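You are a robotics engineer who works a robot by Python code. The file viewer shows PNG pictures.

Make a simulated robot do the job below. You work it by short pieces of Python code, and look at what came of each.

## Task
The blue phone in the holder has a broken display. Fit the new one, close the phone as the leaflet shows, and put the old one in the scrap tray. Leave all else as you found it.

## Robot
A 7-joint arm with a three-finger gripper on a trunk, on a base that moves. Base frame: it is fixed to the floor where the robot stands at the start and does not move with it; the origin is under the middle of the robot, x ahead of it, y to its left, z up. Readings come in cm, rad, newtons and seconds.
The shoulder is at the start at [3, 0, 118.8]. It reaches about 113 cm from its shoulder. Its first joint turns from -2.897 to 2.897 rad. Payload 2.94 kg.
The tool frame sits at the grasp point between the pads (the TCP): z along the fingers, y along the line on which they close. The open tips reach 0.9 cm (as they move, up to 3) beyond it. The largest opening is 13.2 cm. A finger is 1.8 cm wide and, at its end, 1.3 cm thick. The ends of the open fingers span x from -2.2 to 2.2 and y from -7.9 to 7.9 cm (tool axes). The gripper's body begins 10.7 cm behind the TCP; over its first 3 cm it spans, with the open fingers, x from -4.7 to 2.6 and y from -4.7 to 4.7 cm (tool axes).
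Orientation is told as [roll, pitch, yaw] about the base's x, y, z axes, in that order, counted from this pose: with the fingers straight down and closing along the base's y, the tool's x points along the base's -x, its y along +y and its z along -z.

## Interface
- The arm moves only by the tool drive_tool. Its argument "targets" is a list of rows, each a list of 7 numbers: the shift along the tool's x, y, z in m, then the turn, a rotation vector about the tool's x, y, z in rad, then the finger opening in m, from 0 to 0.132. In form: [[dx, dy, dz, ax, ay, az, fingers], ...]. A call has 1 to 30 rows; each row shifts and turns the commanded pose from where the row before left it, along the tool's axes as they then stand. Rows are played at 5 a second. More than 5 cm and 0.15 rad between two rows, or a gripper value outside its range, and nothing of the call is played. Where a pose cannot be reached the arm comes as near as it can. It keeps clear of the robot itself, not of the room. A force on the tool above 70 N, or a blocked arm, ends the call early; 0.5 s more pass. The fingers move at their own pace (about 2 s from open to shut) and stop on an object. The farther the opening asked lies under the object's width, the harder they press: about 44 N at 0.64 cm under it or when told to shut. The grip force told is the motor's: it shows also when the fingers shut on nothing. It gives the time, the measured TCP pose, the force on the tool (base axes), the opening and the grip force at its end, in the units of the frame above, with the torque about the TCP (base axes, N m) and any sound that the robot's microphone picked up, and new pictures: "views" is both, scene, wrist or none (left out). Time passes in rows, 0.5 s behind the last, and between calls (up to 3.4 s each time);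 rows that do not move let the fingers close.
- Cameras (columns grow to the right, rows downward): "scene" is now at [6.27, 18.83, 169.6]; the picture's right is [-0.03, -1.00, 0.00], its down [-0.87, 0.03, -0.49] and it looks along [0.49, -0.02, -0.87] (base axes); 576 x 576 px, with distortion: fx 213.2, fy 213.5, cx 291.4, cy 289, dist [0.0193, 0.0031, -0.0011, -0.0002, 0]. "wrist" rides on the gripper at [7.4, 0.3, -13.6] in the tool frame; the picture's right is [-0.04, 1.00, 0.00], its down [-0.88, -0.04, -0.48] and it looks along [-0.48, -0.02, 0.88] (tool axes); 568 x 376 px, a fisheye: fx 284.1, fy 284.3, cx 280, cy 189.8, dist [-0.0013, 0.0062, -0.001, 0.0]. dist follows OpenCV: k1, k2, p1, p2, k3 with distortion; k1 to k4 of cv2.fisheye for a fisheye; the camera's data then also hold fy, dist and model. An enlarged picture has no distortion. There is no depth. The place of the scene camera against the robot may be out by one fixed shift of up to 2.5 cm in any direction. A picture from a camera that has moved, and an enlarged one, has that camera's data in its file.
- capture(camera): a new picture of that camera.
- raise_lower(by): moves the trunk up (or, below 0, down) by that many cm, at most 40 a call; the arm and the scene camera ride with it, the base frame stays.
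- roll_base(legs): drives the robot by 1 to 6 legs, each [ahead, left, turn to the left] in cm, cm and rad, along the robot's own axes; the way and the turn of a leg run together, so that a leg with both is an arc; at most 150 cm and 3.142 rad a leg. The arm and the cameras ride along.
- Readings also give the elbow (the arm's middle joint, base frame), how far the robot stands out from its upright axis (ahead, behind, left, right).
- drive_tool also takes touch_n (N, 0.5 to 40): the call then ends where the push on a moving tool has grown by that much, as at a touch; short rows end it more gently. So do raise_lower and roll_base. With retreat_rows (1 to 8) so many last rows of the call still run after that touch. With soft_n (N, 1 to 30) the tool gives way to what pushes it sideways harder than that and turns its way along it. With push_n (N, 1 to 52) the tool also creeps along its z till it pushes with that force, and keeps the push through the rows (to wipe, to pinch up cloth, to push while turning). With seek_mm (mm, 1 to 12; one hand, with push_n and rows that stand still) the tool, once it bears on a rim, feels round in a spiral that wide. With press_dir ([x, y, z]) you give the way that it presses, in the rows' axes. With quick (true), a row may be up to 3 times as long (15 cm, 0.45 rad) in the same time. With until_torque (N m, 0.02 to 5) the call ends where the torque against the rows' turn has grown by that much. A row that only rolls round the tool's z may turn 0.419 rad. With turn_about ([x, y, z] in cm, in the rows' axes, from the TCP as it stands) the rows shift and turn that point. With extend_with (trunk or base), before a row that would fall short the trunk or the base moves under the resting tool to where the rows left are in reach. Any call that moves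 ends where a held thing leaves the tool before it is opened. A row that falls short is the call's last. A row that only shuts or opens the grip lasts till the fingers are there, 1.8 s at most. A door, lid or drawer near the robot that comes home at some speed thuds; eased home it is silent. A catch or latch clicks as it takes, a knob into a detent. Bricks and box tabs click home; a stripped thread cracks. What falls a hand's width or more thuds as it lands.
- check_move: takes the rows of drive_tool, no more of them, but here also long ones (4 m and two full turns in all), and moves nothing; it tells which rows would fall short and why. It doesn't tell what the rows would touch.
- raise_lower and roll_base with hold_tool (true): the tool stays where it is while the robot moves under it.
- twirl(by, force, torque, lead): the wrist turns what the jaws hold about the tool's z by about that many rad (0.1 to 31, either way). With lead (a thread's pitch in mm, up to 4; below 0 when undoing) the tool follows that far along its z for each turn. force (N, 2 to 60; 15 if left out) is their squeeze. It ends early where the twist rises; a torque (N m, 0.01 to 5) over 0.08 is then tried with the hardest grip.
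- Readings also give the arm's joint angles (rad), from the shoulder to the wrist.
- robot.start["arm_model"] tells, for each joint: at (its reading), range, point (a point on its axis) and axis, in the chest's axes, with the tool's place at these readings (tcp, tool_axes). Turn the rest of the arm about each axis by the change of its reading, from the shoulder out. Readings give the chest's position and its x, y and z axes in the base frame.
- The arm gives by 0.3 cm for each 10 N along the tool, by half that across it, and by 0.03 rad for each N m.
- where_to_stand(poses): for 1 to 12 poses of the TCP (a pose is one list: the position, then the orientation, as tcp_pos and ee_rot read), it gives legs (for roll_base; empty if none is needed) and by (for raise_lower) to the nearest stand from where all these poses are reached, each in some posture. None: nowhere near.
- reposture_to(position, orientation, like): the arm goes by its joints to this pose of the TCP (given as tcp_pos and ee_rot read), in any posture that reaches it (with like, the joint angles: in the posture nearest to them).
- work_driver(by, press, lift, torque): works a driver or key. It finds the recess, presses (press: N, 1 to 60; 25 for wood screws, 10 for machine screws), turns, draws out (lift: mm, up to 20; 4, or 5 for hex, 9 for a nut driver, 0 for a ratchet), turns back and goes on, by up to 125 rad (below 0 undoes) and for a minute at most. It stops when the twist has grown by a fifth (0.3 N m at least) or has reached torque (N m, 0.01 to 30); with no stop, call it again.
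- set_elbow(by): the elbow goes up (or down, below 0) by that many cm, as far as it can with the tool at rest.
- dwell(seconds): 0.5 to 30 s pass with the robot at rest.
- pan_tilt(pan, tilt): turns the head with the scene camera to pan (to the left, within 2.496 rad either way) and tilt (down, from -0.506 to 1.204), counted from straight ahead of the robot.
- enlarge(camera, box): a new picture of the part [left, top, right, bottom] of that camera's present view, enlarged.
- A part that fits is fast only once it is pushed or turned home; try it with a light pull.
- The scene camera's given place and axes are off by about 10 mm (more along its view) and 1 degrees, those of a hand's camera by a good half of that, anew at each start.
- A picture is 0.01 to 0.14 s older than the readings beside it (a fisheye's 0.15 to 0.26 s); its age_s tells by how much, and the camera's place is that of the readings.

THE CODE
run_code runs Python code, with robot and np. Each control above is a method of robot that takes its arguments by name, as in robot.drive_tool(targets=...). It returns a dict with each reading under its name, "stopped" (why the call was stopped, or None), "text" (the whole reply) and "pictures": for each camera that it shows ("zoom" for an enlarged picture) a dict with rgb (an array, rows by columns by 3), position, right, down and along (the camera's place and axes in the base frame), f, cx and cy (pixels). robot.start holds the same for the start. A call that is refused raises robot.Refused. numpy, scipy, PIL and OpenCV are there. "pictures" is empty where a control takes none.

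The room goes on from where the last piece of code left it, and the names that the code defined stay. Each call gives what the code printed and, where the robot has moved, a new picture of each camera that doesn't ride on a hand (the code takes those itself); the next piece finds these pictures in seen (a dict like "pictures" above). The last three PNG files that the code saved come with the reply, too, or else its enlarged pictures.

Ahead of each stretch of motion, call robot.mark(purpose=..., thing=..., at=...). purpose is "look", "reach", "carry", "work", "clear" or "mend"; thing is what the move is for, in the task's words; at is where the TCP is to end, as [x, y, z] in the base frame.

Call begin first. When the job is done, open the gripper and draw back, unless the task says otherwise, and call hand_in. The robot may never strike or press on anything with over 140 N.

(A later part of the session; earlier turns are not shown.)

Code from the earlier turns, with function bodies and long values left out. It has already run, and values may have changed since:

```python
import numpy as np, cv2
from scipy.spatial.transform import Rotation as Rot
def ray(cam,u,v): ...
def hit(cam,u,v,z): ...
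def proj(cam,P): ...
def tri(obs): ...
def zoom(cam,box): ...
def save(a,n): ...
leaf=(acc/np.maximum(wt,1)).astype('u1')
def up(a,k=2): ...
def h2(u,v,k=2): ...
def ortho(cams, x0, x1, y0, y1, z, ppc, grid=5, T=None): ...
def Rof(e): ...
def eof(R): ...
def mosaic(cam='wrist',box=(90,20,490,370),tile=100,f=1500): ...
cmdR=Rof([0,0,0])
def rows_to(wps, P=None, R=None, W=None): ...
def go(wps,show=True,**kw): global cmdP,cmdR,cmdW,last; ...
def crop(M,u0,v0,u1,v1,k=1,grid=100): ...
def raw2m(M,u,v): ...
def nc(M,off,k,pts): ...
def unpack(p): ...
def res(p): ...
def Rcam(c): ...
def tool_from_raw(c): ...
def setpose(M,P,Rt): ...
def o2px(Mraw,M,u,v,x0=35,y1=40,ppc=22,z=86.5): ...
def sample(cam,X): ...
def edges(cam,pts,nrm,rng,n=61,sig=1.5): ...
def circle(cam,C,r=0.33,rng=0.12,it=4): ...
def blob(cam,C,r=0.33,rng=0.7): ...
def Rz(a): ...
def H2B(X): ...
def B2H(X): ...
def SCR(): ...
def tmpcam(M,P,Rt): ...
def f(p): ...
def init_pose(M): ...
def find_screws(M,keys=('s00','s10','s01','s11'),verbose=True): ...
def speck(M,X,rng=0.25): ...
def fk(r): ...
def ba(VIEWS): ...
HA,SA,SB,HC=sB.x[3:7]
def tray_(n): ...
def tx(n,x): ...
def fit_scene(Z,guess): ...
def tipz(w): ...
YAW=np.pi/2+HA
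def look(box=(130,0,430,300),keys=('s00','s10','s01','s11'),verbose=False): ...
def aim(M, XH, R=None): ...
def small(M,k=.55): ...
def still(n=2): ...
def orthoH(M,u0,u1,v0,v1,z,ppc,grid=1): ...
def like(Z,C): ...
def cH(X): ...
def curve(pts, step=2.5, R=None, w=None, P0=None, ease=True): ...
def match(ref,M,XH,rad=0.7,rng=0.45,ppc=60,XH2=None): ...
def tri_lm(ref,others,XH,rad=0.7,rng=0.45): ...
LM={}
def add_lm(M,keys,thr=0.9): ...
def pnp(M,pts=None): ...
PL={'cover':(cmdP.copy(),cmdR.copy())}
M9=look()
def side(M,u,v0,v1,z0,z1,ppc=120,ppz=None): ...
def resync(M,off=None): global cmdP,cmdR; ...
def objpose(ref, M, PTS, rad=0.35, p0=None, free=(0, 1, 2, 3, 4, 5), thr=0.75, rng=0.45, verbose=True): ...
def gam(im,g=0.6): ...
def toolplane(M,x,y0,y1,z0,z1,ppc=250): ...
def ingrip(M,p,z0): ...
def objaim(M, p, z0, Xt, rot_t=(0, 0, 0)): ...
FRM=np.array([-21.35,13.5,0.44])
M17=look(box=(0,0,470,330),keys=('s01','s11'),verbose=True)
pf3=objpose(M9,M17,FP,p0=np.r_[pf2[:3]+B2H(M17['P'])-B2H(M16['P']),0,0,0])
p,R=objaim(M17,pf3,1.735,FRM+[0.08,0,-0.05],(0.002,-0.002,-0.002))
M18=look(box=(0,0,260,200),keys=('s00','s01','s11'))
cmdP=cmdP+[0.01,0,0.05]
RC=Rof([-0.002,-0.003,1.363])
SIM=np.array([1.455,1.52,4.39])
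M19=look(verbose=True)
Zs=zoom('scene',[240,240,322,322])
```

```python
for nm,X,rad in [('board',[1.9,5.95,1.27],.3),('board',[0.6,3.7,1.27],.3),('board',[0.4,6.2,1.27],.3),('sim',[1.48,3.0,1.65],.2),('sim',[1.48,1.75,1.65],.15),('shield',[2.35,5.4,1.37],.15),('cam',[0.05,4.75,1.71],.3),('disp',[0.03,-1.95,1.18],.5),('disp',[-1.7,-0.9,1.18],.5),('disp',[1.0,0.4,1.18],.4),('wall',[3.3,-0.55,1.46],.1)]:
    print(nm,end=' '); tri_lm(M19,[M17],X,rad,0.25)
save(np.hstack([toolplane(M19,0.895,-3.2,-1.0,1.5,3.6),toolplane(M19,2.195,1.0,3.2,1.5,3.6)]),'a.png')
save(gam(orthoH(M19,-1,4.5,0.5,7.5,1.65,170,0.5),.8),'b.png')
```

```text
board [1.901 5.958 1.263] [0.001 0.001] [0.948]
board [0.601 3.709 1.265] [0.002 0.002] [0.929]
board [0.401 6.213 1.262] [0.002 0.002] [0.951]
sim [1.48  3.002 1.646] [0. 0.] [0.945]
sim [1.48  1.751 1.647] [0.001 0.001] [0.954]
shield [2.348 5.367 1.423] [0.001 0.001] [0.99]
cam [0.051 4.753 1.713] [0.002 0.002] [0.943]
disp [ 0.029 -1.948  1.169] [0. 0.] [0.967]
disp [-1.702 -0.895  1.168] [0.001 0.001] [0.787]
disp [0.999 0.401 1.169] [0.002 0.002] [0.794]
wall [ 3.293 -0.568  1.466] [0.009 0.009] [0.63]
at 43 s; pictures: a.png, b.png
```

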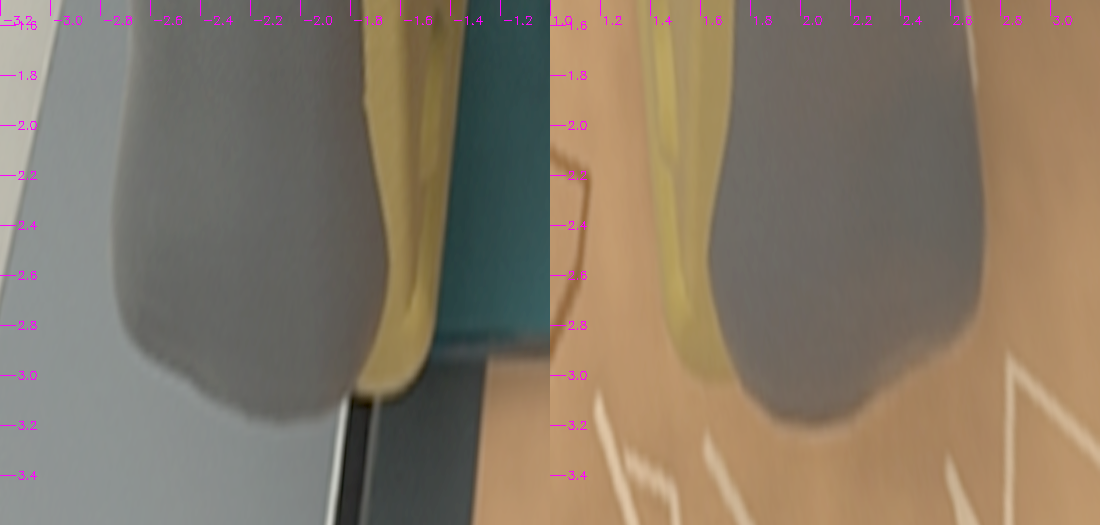

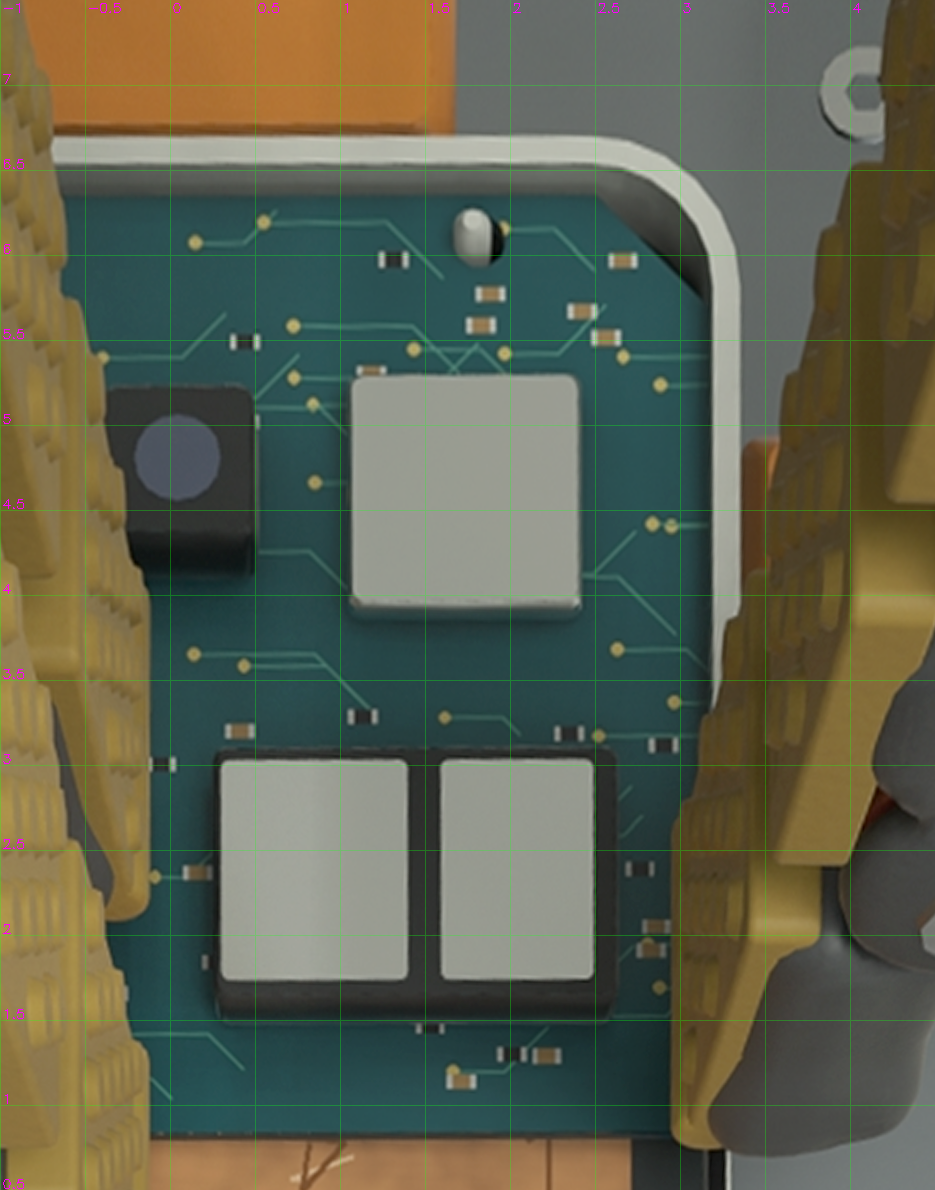

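```python
def tipz(w): return 3.07-(6.3-np.sqrt(6.3**2-(w/2-1.9)**2))   # incl. 0.05 found by touch
LM['w_r']=(np.array([3.28,-0.6,1.46]),M19,0.16); LM['w_l']=(np.array([-3.28,-0.6,1.46]),M19,0.16)
LM['w_tr']=(np.array([3.0,6.5,1.46]),M19,0.4); 
BDP=np.array([[1.9,5.95,1.263],[0.6,3.7,1.263],[0.4,6.2,1.263],[1.7,1.35,1.263],[2.6,3.7,1.263],[2.55,5.9,1.263],[1.48,2.9,1.646],[1.48,1.9,1.646]])
p,R=aim(M19,[1.42,1.54,4.41],Rof([0.002,0.004,YAW+0.001]))
r=go([(p+[0,0,0.4],R,None,0.25),(p,None,None,0.14),still(4)],touch_n=6)
M20=look(keys=('s00','s10','s11')); add_lm(M20,['w_r','w_l','w_tr']); pnp(M20); objpose(M19,M20,BDP,0.22)
save(small(M20),'a.png')
```

```text
cmd [68.286 13.36  89.854] [-0.004 -0.002  1.362] 3.0 | stopped None
t: 45.0 tcp_pos: [68.18, 13.35, 90.31] ee_rot: [0.002, -0.004, 1.366] wrist_force: [0.4, -0.5, 1.6] mean force: [-0.04, 0.17, 1.38] torque: [0.02, 0.03, -0.01] gripper_width: 2.97 gripper_force: 0.0
pnp 3 H [1.503 1.563 4.507] rot [0.0049, 0.0018, 1.3668] chi 0.04 cmd-vis [ 0.218  0.005 -0.524]
pnp 3 H [1.504 1.563 4.507] rot [0.0049, 0.0018, 1.3668] chi 0.04 cmd-vis [ 0.218  0.005 -0.524]
w_r [ 0.01  -0.005  0.   ] 0.969
w_l [0.01  0.003 0.   ] 0.968
w_tr [ 0.013 -0.004  0.   ] 0.973
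pnp 6 H [1.498 1.565 4.507] rot [0.004, 0.0021, 1.3668] chi 0.45 cmd-vis [ 0.223  0.003 -0.524]
obj shift [-0.052 -0.001 -0.02 ] rot [0.0023, 0.0027, -0.0005] n 8 rms 0.04
at 45 s; pictures: scene, a.png
```

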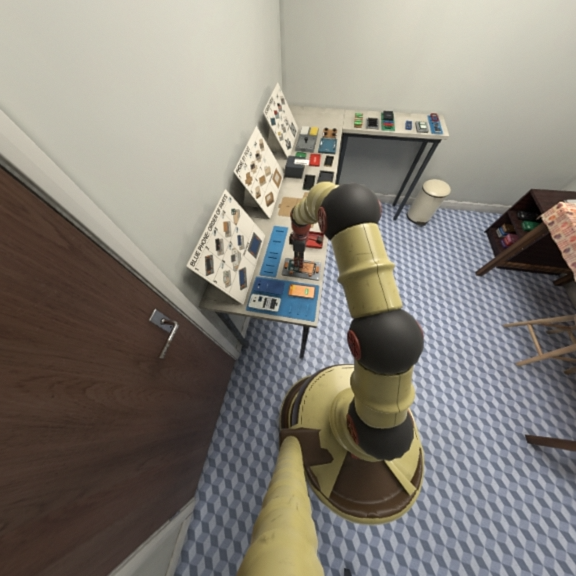

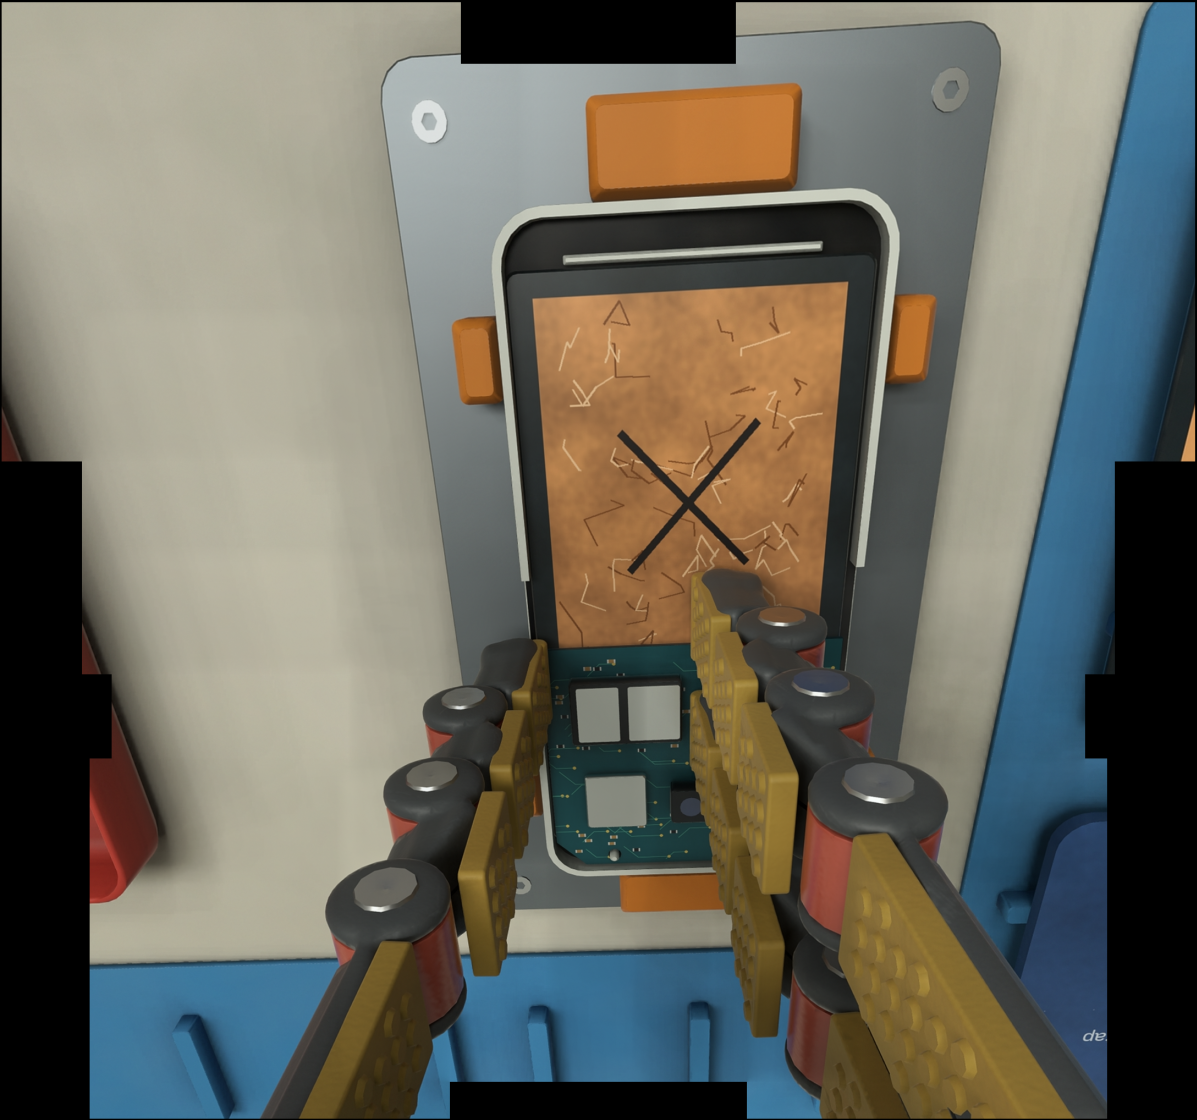

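```python
def dH(d): return Rz(HA)@np.array(d,float)
r=go([(cmdP+dH([-0.09,0,0.0]),None,2.0,1,1),still(3)])
M21=look(keys=('s00','s10')); add_lm(M21,['w_r','w_l','w_tr']); pnp(M21); pb=objpose(M19,M21,BDP,0.22); ingrip(M21,pb,BDP[:,2].mean())
save(small(M21),'a.png')
```

```text
cmd [68.198 13.378 89.854] [-0.004 -0.002  1.362] 2.0 | stopped None
t: 46.6 tcp_pos: [68.01, 13.42, 90.4] ee_rot: [-0.006, -0.001, 1.367] wrist_force: [-4.3, -0.3, 5.8] mean force: [-3.5, 0.32, 5.5] torque: [-0.01, -0.02, -0.01] gripper_width: 2.04 gripper_force: 4.1
pnp 2 H [1.334 1.563 4.629] rot [-0.0042, 0.0014, 1.3683] chi 0.0 cmd-vis [ 0.296 -0.011 -0.646]
pnp 2 H [1.334 1.563 4.629] rot [-0.0042, 0.0014, 1.3683] chi 0.0 cmd-vis [ 0.296 -0.011 -0.646]
w_r [-0.001 -0.004  0.   ] 0.984
w_l [0.002 0.002 0.   ] 0.995
w_tr [-0.005 -0.001  0.   ] 0.778
pnp 4 H [1.33  1.562 4.634] rot [-0.0047, 0.0011, 1.3684] chi 0.11 cmd-vis [ 0.3   -0.01  -0.651]
obj shift [ 0.018 -0.008  0.087] rot [0.0015, 0.0325, 0.0015] n 7 rms 0.03
in grip [1.563 1.332 3.184] [0.0026, 0.0372, -0.001]
at 47 s; pictures: scene, a.png
```

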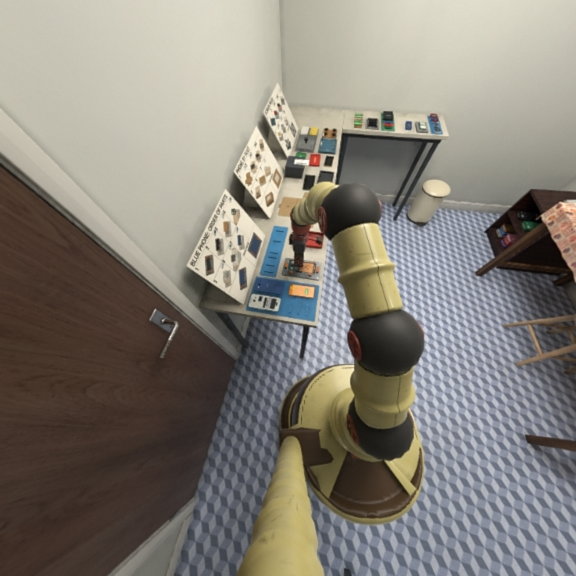

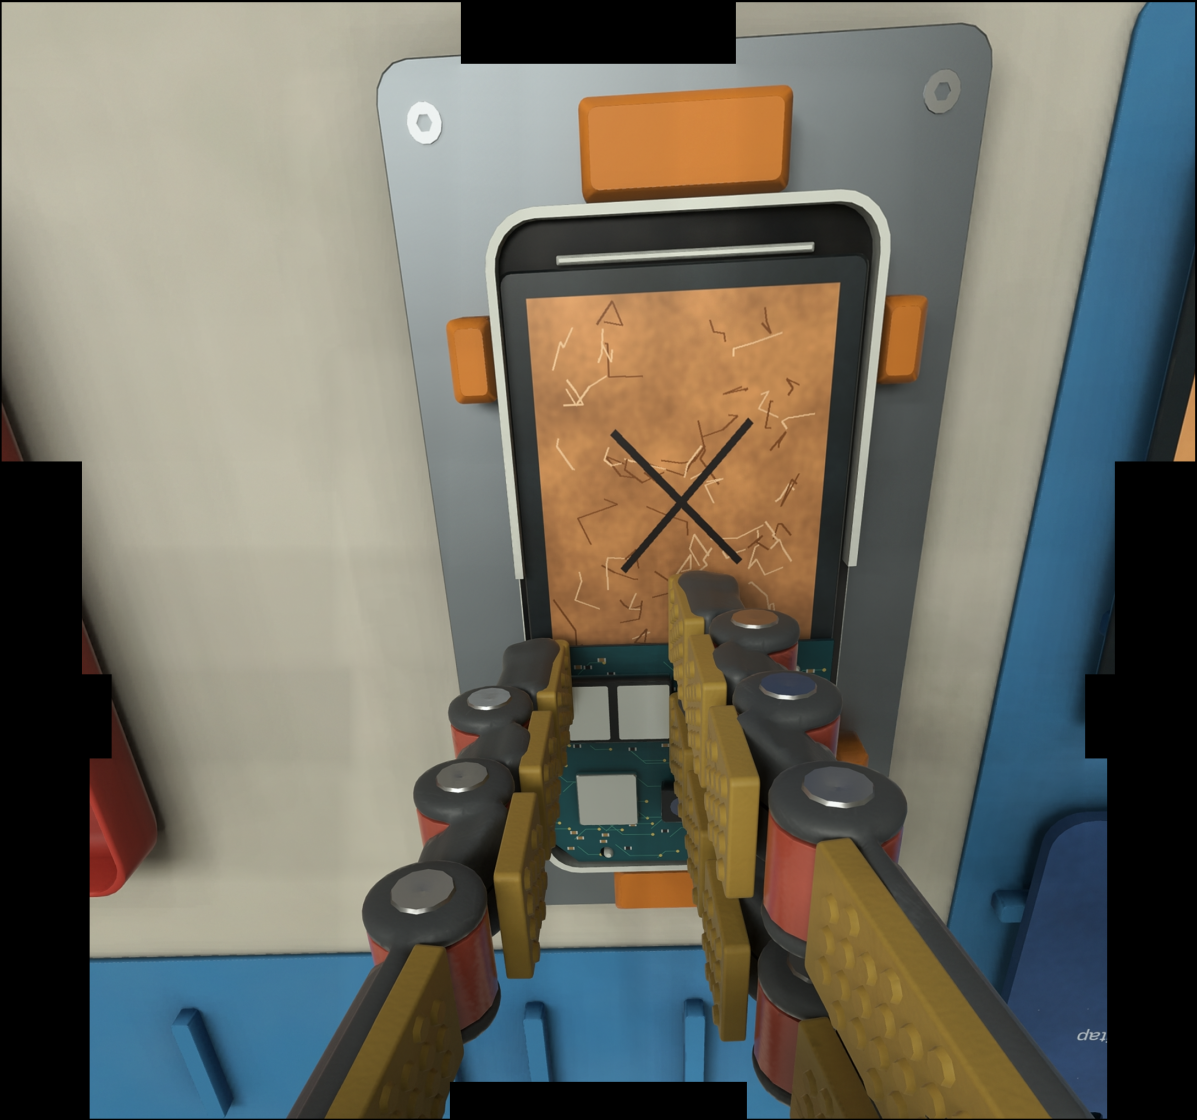

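```python
save(np.vstack([gam(crop(M,830,1120,1400,1420,2.4,50),.7) for M in (M20,M21)]),'a.png')
Zs=zoom('scene',[284,248,318,282]); save(gam(up(Zs,2.2),.7),'b.png')
print(objpose(M19,M21,np.array([[0.03,-1.95,1.169],[-1.7,-3.4,1.169],[1.9,-3.9,1.169],[1.3,-5.2,1.169],[-1.3,-4.8,1.169],[1.0,0.3,1.169]]),0.4))
```

```text
obj shift [ 0.003 -0.001  0.024] rot [-0.0004, 0.0081, -0.0003] n 6 rms 0.02
[ 0.003 -0.001  0.024 -0.     0.008 -0.   ]
at 47 s; pictures: a.png, b.png
```

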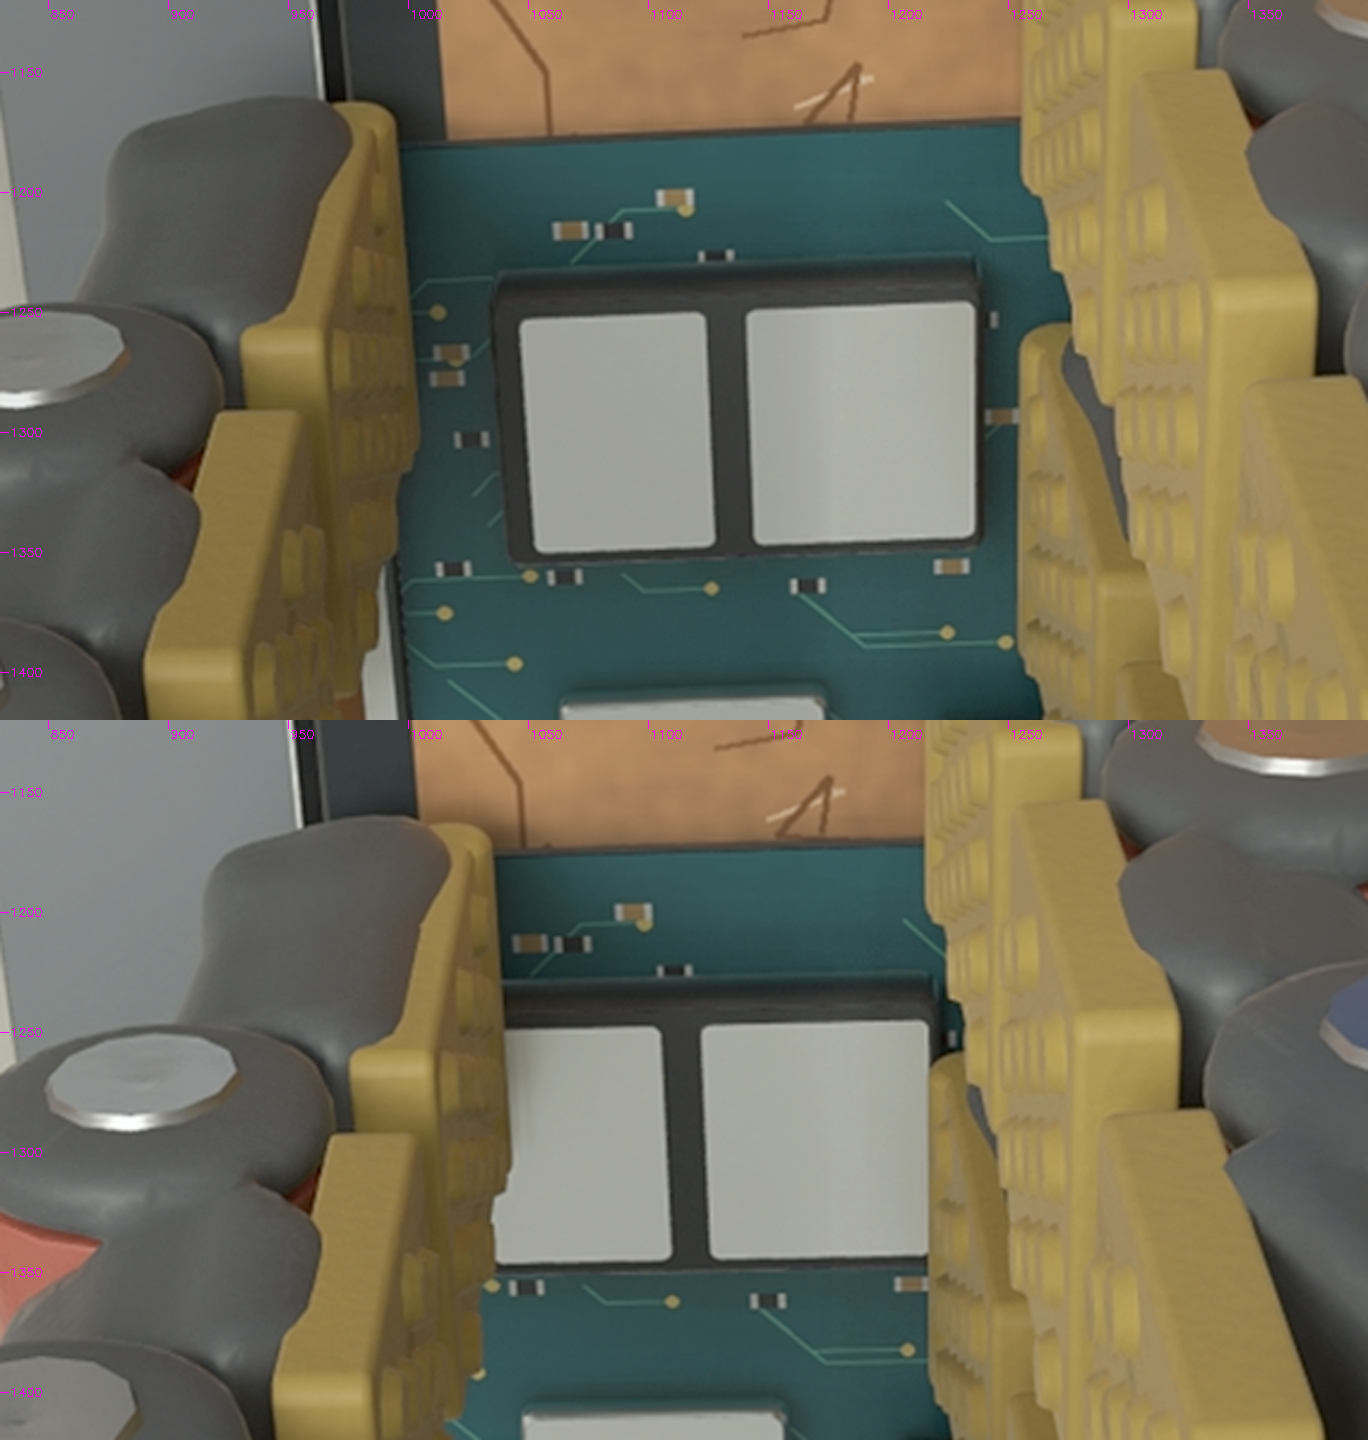

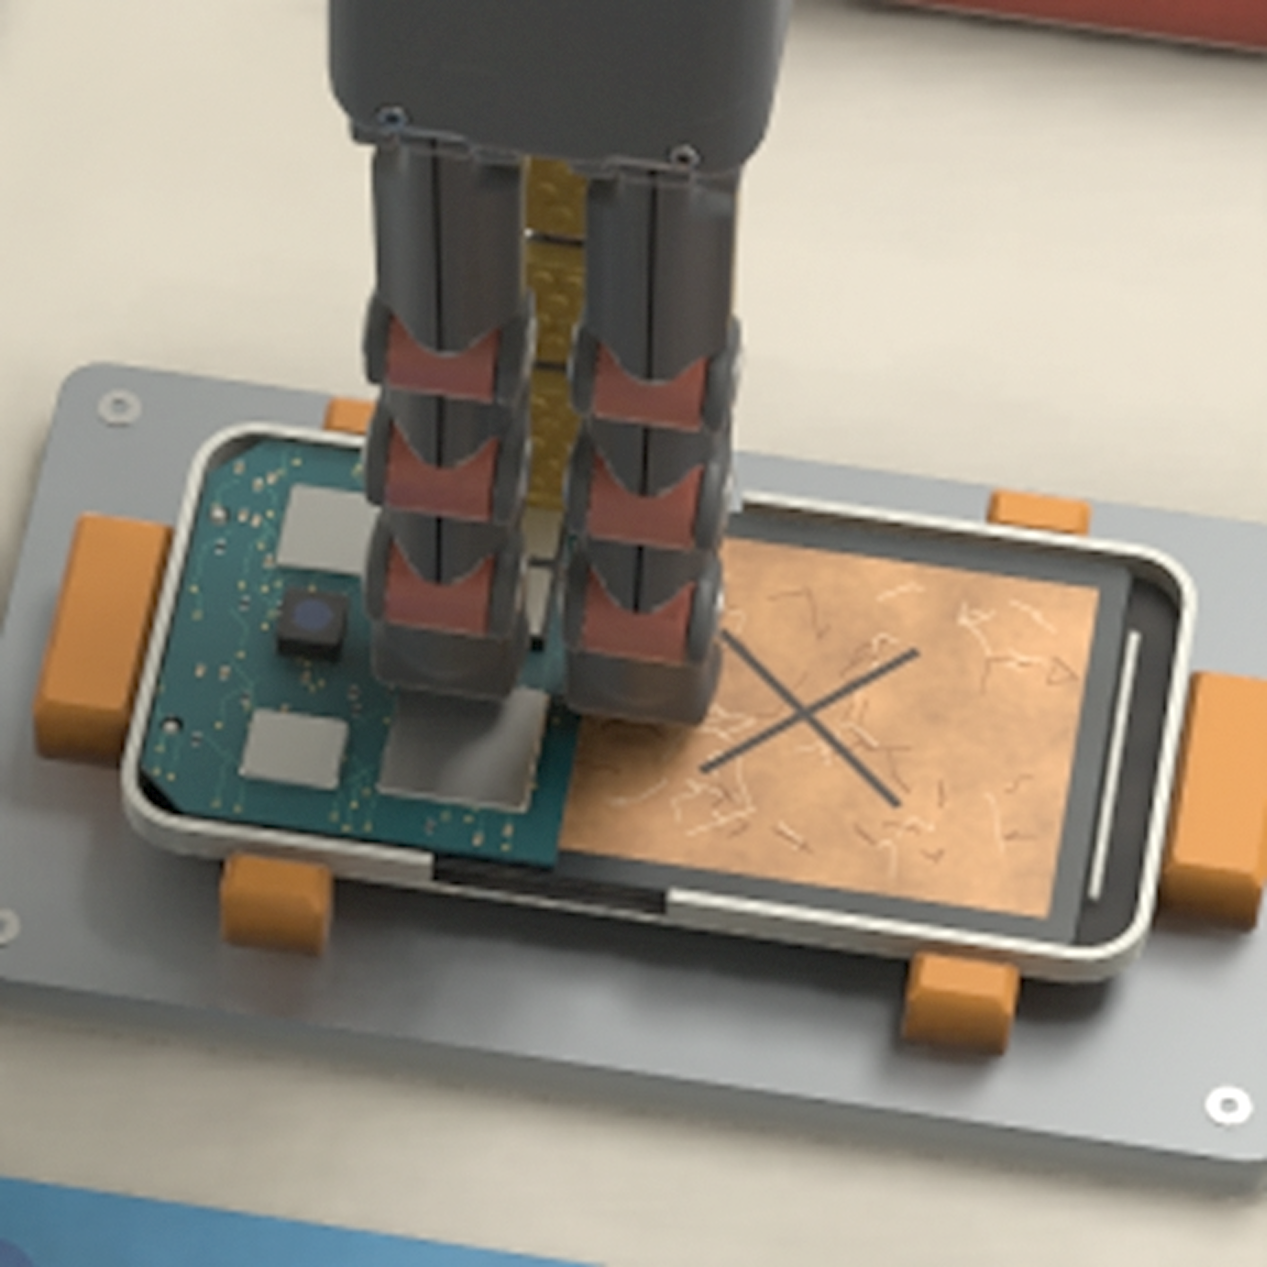

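```python
last=robot.dwell(seconds=1.0); print(last['text'])
M22=look(keys=('s00','s10')); add_lm(M22,['w_r','w_l']); pnp(M22); pb=objpose(M19,M22,BDP,0.22); ingrip(M22,pb,BDP[:,2].mean())
ODP=np.array([[0.03,-1.95,1.169],[-1.7,-3.4,1.169],[1.9,-3.9,1.169],[1.3,-5.2,1.169],[-1.3,-4.8,1.169],[1.0,0.3,1.169]])
objpose(M19,M22,ODP,0.4)
save(np.vstack([gam(crop(M,830,1120,1400,1420,2.4,50),.7) for M in (M21,M22)]),'a.png')
```

```text
t: 47.6
tcp_pos: [68.01, 13.42, 90.4]
ee_rot: [-0.006, -0.001, 1.367]
wrist_force: [-4.0, 0.4, 5.8]
mean force: [-3.84, 0.14, 5.73]
torque: [0.03, 0.02, 0.03]
gripper_width: 2.04
gripper_force: 3.5
joint angles: [-0.201, 0.607, 0.44, 1.335, 0.003, 0.749, -1.168]
elbow: [36.55, 6.89, 144.61]
trunk travel left (down, up): [-25.2, 28.8]
robot x, y, heading: [0.09, 0.21, 0.002]
stands out: [73.8, 27.0, 27.5, 27.0]
chest position: [0.57, 0.27, 118.78]
chest axes: [[1.0, 0.0, -0.0045], [0.0, 1.0, -0.0019], [0.0045, 0.0019, 1.0]]
head pan, tilt: [-0.031, 1.052]
pnp 2 H [1.333 1.564 4.635] rot [-0.0041, 0.0015, 1.3685] chi 0.0 cmd-vis [ 0.296 -0.012 -0.651]
pnp 2 H [1.334 1.564 4.635] rot [-0.0041, 0.0015, 1.3685] chi 0.0 cmd-vis [ 0.296 -0.012 -0.651]
w_r [-0.001 -0.002  0.   ] 0.985
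w_l [0.    0.002 0.   ] 0.997
pnp 4 H [1.333 1.563 4.636] rot [-0.0042, 0.0014, 1.3685] chi 0.1 cmd-vis [ 0.297 -0.012 -0.653]
obj shift [ 0.018 -0.001  0.076] rot [0.0024, 0.0332, 0.0013] n 7 rms 0.04
in grip [1.557 1.332 3.199] [0.0039, 0.0373, -0.0013]
obj shift [ 0.003 -0.001  0.02 ] rot [-0.0003, 0.0064, -0.0003] n 6 rms 0.01
at 48 s; pictures: scene, a.png
```

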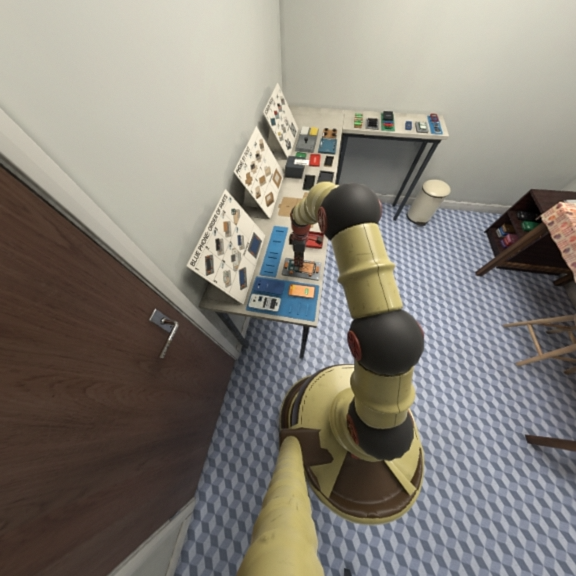

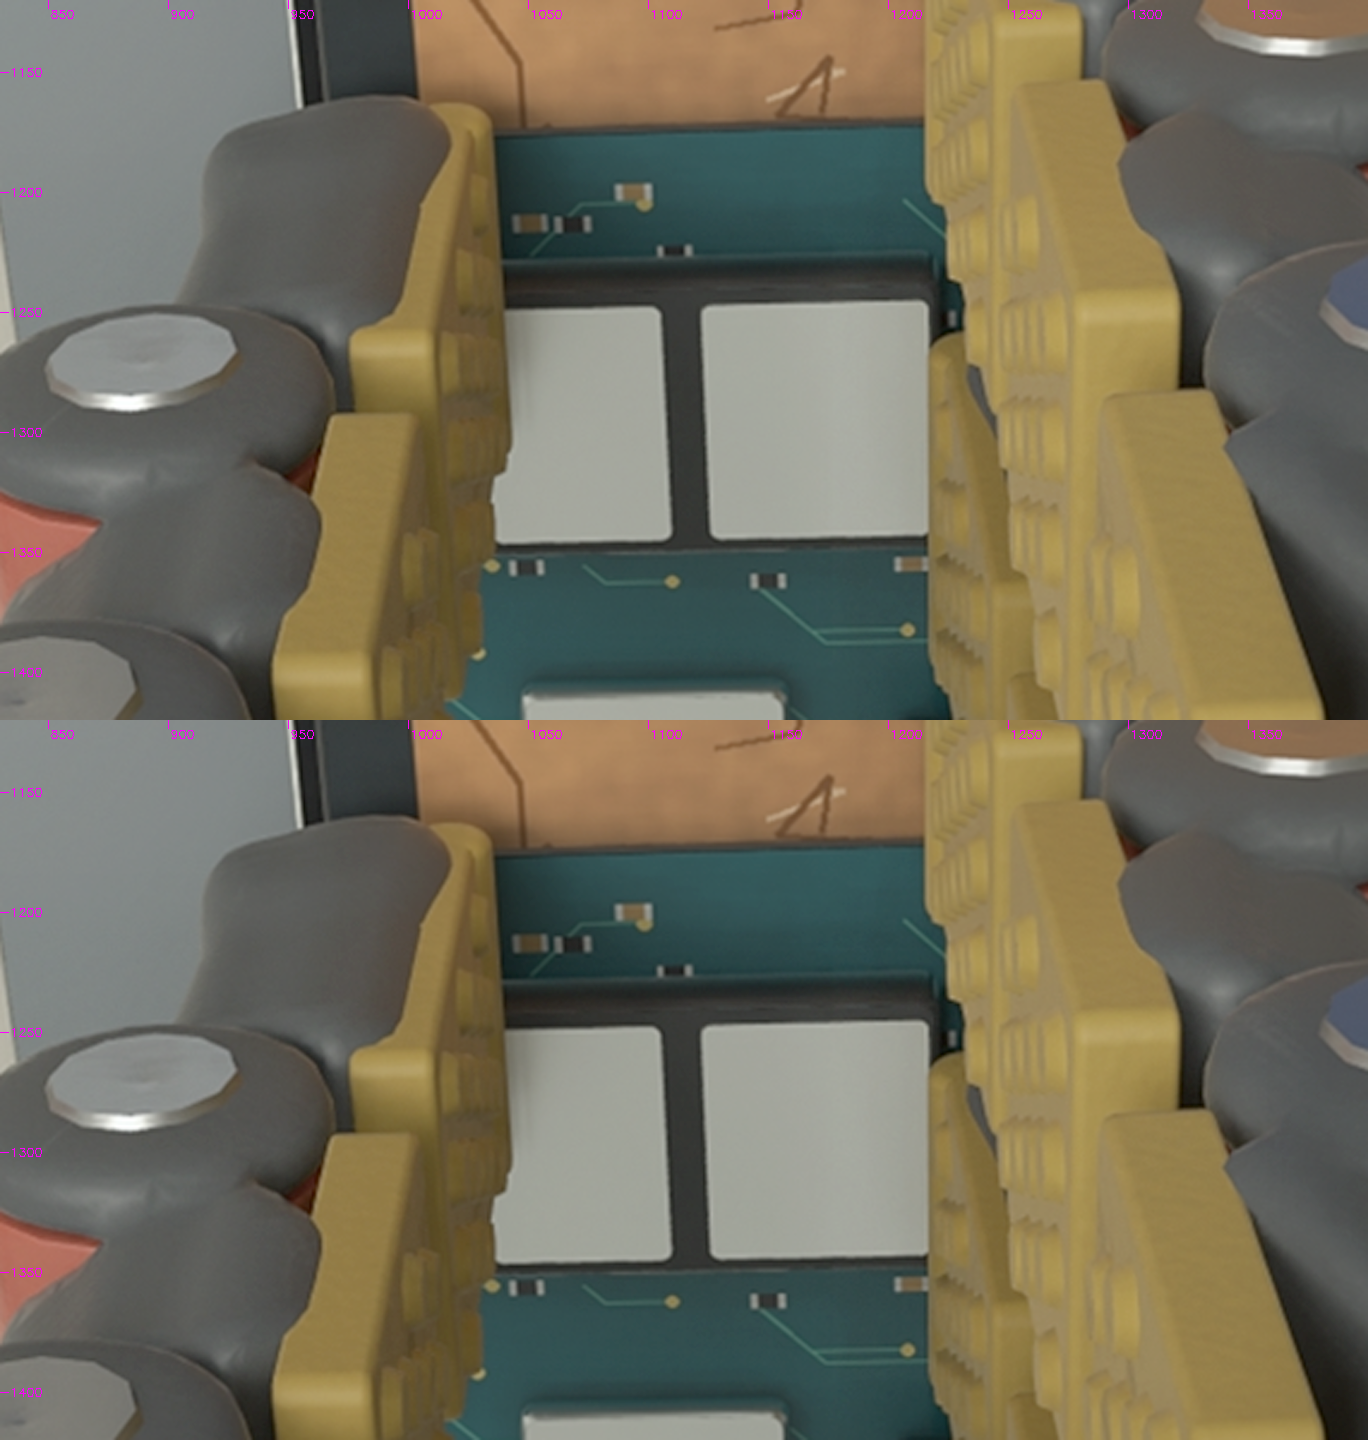

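```python
def RH(rv): return Rz(HA)@Rot.from_rotvec(rv).as_matrix()@Rz(HA).T
OFFP=np.array([0.235,0,-0.48])
p=cH([1.56,1.55,4.45]); R=RH([0,0.04,0])@Rof([-0.003,-0.001,1.362])
robot.mark(purpose='mend',thing='main board: grip the SIM holder again, deeper',at=p.tolist())
r=go([(cmdP+[0,0,0.12],None,2.85,1,1),(p+[0,0,0.08],R,None,0.1,2),(p,None,None,0.1),still(4)])
M23=look(keys=('s00','s10')); add_lm(M23,['w_r','w_l','w_tr']); pnp(M23); pb=objpose(M19,M23,BDP,0.22); objpose(M19,M23,ODP,0.4)
def tips(M,w=None,P=None,R=None):
    w=M['w'] if w is None else w; z=tipz(w); P=M['P'] if P is None else P; R=M['R'] if R is None else R
    for n,X in [('A+',(2.2,w/2,z)),('A-',(0.4,w/2,z)),('B+',(-0.4,w/2,z)),('B-',(-2.2,w/2,z)),('T+',(0.9,-w/2,z)),('T-',(-0.9,-w/2,z))]: print(n,B2H(P+R@np.array(X)),end='  ')
    print()
tips(M23)
save(small(M23),'a.png')
```

```text
cmd [68.356 13.33  89.841] [ 0.037 -0.001  1.362] 2.85 | stopped None
t: 49.3 tcp_pos: [68.29, 13.38, 90.37] ee_rot: [0.033, -0.002, 1.361] wrist_force: [0.5, 0.9, 1.7] mean force: [-0.03, -0.24, 2.38] torque: [0.01, -0.03, -0.01] gripper_width: 2.85 gripper_force: 0.0
pnp 2 H [1.623 1.578 4.578] rot [0.0352, 0.0013, 1.3634] chi 0.01 cmd-vis [ 0.168 -0.014 -0.608]
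pnp 2 H [1.623 1.578 4.578] rot [0.0352, 0.0013, 1.3634] chi 0.01 cmd-vis [ 0.168 -0.014 -0.608]
w_r [0.008 0.004 0.   ] 0.941
w_l [-0.     0.003  0.   ] 0.956
w_tr [0.006 0.025 0.   ] 0.988
pnp 5 H [1.617 1.59  4.556] rot [0.0343, 0.0039, 1.3635] chi 0.18 cmd-vis [ 0.172 -0.027 -0.586]
obj shift [ 0.005  0.012 -0.025] rot [0.0009, -0.0006, 0.0025] n 8 rms 0.03
obj shift [-0.003  0.001 -0.001] rot [-0.001, -0.001, 0.0] n 6 rms 0.02
A+ [ 0.082 -0.618  1.563]  A- [0.087 1.182 1.556]  B+ [0.089 1.982 1.553]  B- [0.093 3.782 1.546]  T+ [2.934 0.675 1.46 ]  T- [2.938 2.474 1.453]
at 49 s; pictures: scene, a.png
```

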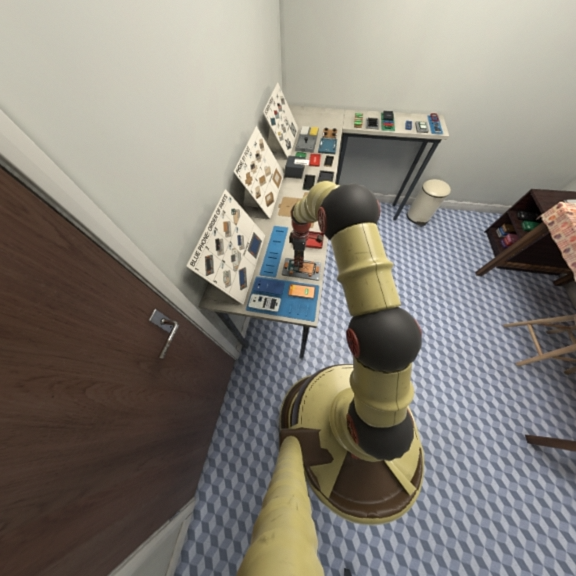

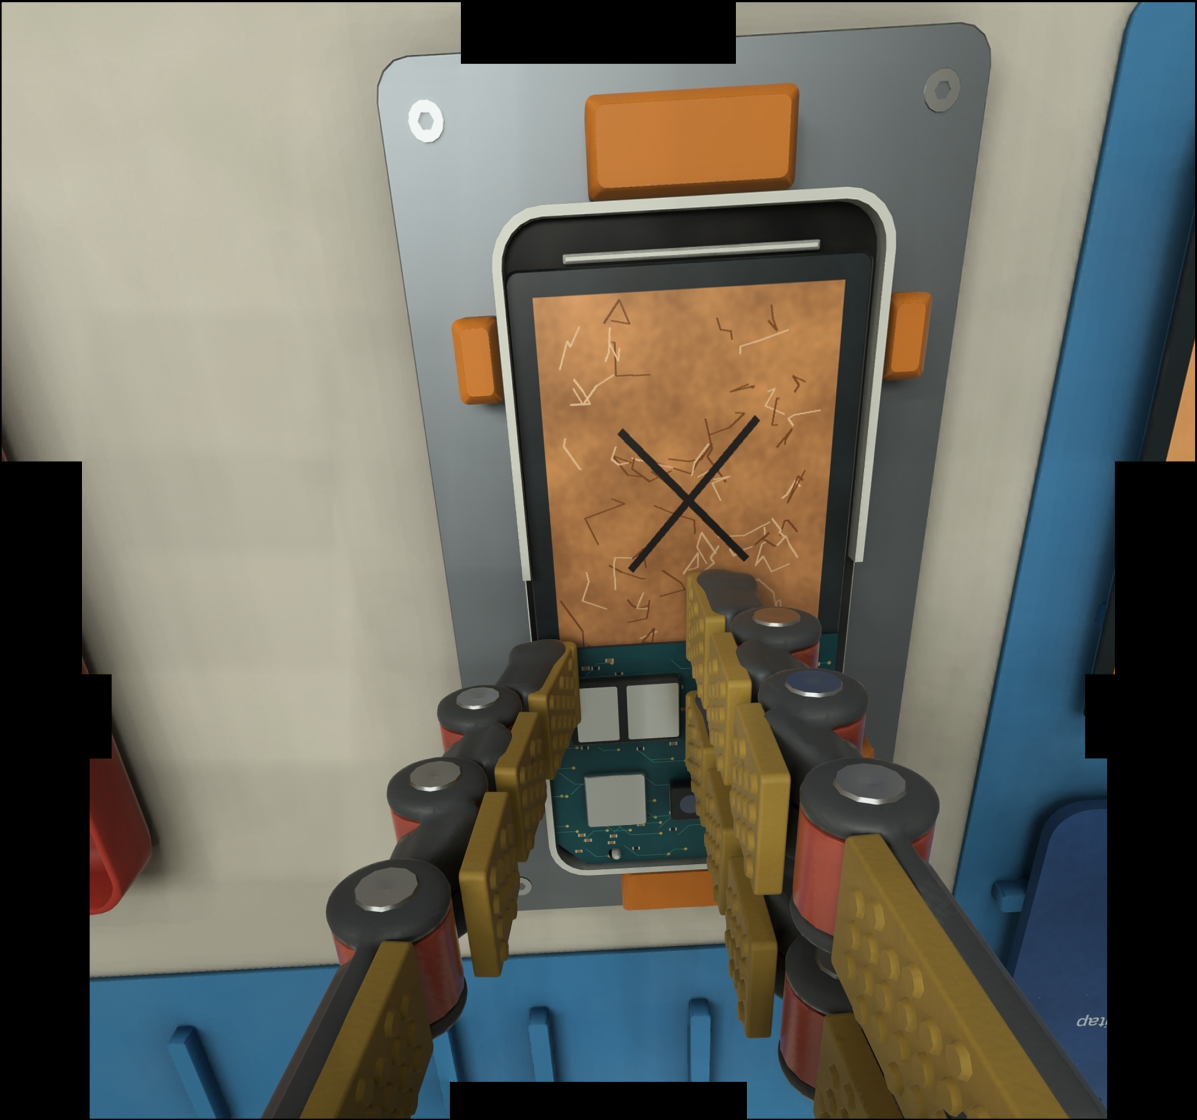

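```python
p=cmdP+dH([-0.03,-0.03,0.0])
r=go([(cmdP+[0,0,0.42],None,None,0.25),still(2),(p,None,None,0.15),still(4)],touch_n=6)
M24=look(keys=('s00','s10')); add_lm(M24,['w_r','w_l','w_tr']); pnp(M24); pb=objpose(M19,M24,BDP,0.22); tips(M24)
save(gam(crop(M24,700,1000,1600,1650,1.5,50),.7),'a.png')
```

```text
cmd [68.32  13.307 89.841] [ 0.037 -0.001  1.362] 2.85 | stopped None
t: 51.7 tcp_pos: [68.14, 13.46, 90.22] ee_rot: [0.035, -0.001, 1.361] wrist_force: [-0.4, 0.2, 0.5] mean force: [0.09, -0.04, 0.32] torque: [0.0, 0.02, 0.0] gripper_width: 2.85 gripper_force: 0.0
pnp 2 H [1.511 1.606 4.458] rot [0.0362, 0.0027, 1.3637] chi 0.01 cmd-vis [ 0.236 -0.088 -0.488]
pnp 2 H [1.511 1.606 4.459] rot [0.0362, 0.0027, 1.3637] chi 0.01 cmd-vis [ 0.236 -0.088 -0.489]
w_r [0.006 0.002 0.   ] 0.958
w_l [0.002 0.002 0.   ] 0.959
w_tr [-0.001  0.013  0.   ] 0.987
pnp 5 H [1.508 1.612 4.448] rot [0.0358, 0.0039, 1.3638] chi 0.2 cmd-vis [ 0.238 -0.094 -0.478]
obj shift [ 0.014 -0.022 -0.015] rot [0.0008, 0.0003, 0.0051] n 8 rms 0.02
A+ [-0.03  -0.597  1.457]  A- [-0.026  1.203  1.45 ]  B+ [-0.024  2.003  1.447]  B- [-0.021  3.803  1.44 ]  T+ [2.821 0.697 1.35 ]  T- [2.825 2.497 1.343]
at 52 s; pictures: scene, a.png
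```

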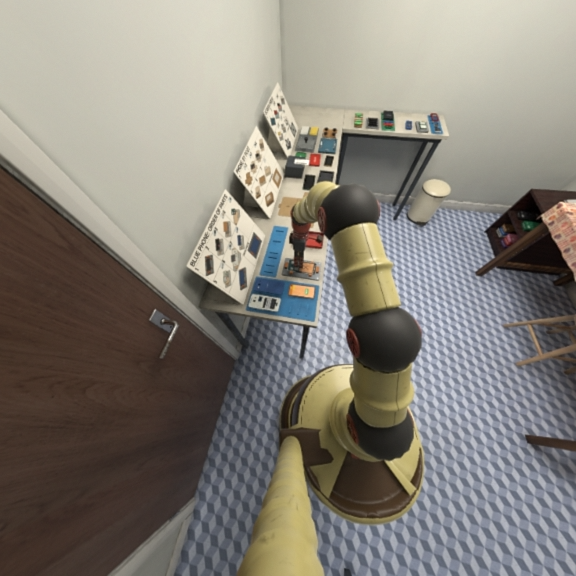

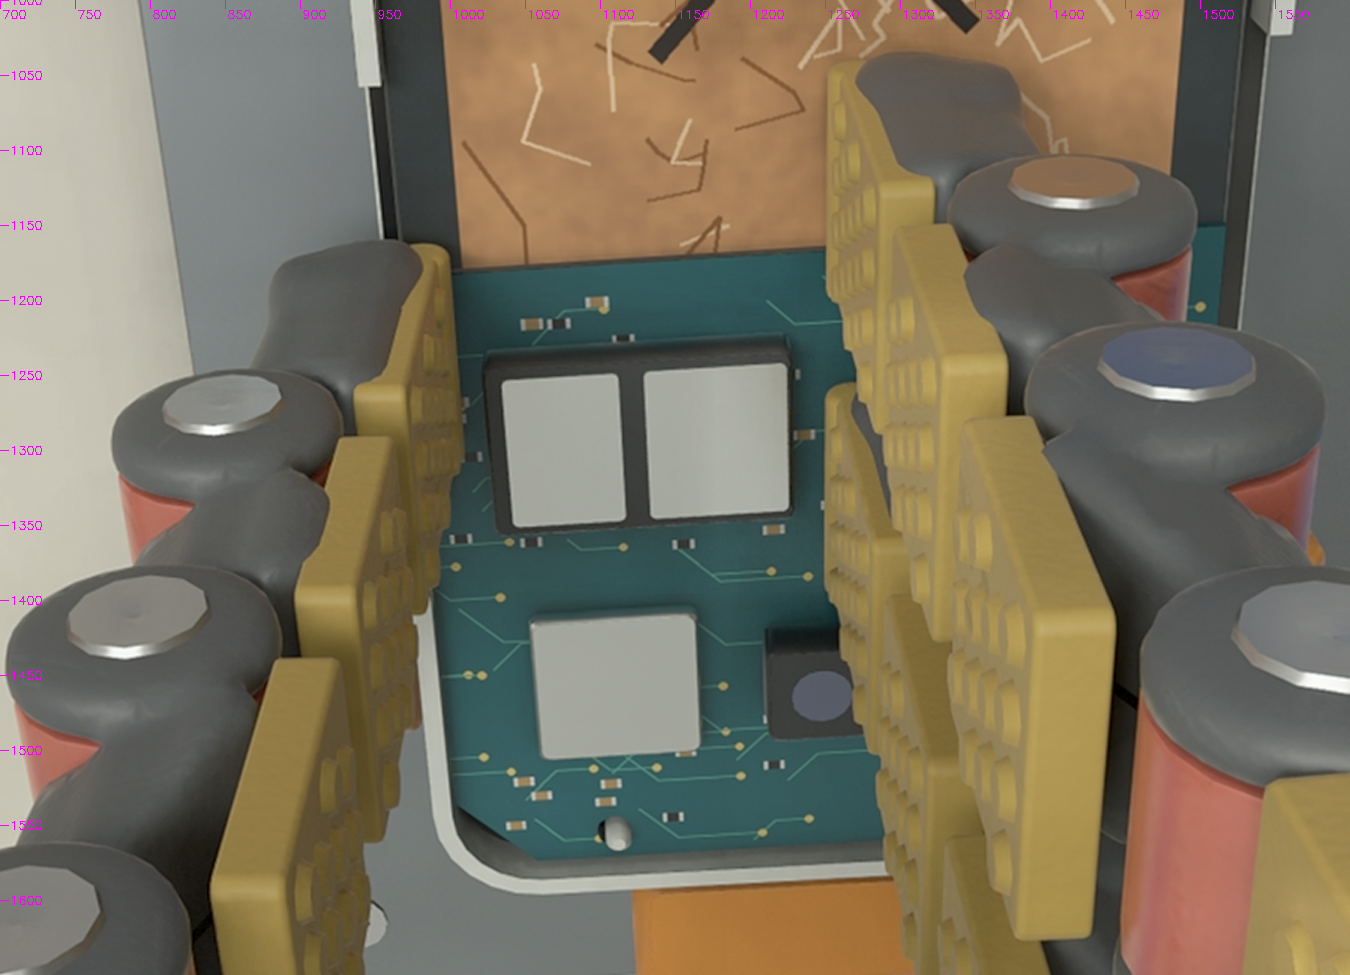

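```python
r=go([(cmdP+dH([0.02,0,0]),None,2.25,1,1),(cmdP+dH([0.02,0,-0.03]),None,None,1,1),still(4)])
M25=look(keys=('s00','s10')); add_lm(M25,['w_r','w_l','w_tr']); pnp(M25); pb=objpose(M19,M25,BDP,0.22); tips(M25); ZB=BDP[:,2].mean(); ingrip(M25,pb,ZB)
save(gam(crop(M25,700,1000,1600,1650,1.5,50),.7),'a.png')
```

```text
cmd [68.34  13.303 89.811] [ 0.037 -0.001  1.362] 2.25 | stopped None
t: 53.7 tcp_pos: [68.17, 13.46, 90.23] ee_rot: [0.038, 0.0, 1.361] wrist_force: [0.1, 0.5, 2.6] mean force: [-0.36, 0.12, 1.99] torque: [0.03, 0.0, 0.03] gripper_width: 2.4 gripper_force: 8.4
pnp 2 H [1.541 1.607 4.474] rot [0.0388, 0.0027, 1.3643] chi 0.01 cmd-vis [ 0.227 -0.087 -0.534]
pnp 2 H [1.541 1.607 4.474] rot [0.0388, 0.0027, 1.3643] chi 0.01 cmd-vis [ 0.227 -0.087 -0.534]
w_r [0.01  0.002 0.   ] 0.959
w_l [0.001 0.003 0.   ] 0.96
w_tr [0.006 0.022 0.   ] 0.978
pnp 5 H [1.532 1.618 4.454] rot [0.0376, 0.005, 1.3644] chi 0.21 cmd-vis [ 0.233 -0.099 -0.514]
obj shift [-0.019 -0.014 -0.017] rot [0.0007, 0.0001, 0.0022] n 8 rms 0.02
A+ [ 0.216 -0.595  1.482]  A- [0.218 1.205 1.473]  B+ [0.22  2.005 1.469]  B- [0.222 3.805 1.46 ]  T+ [2.616 0.701 1.385]  T- [2.619 2.501 1.376]  
in grip [1.618 1.43  3.177] [0.0056, -0.0375, 0.0038]
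at 54 s; pictures: scene, a.png
```

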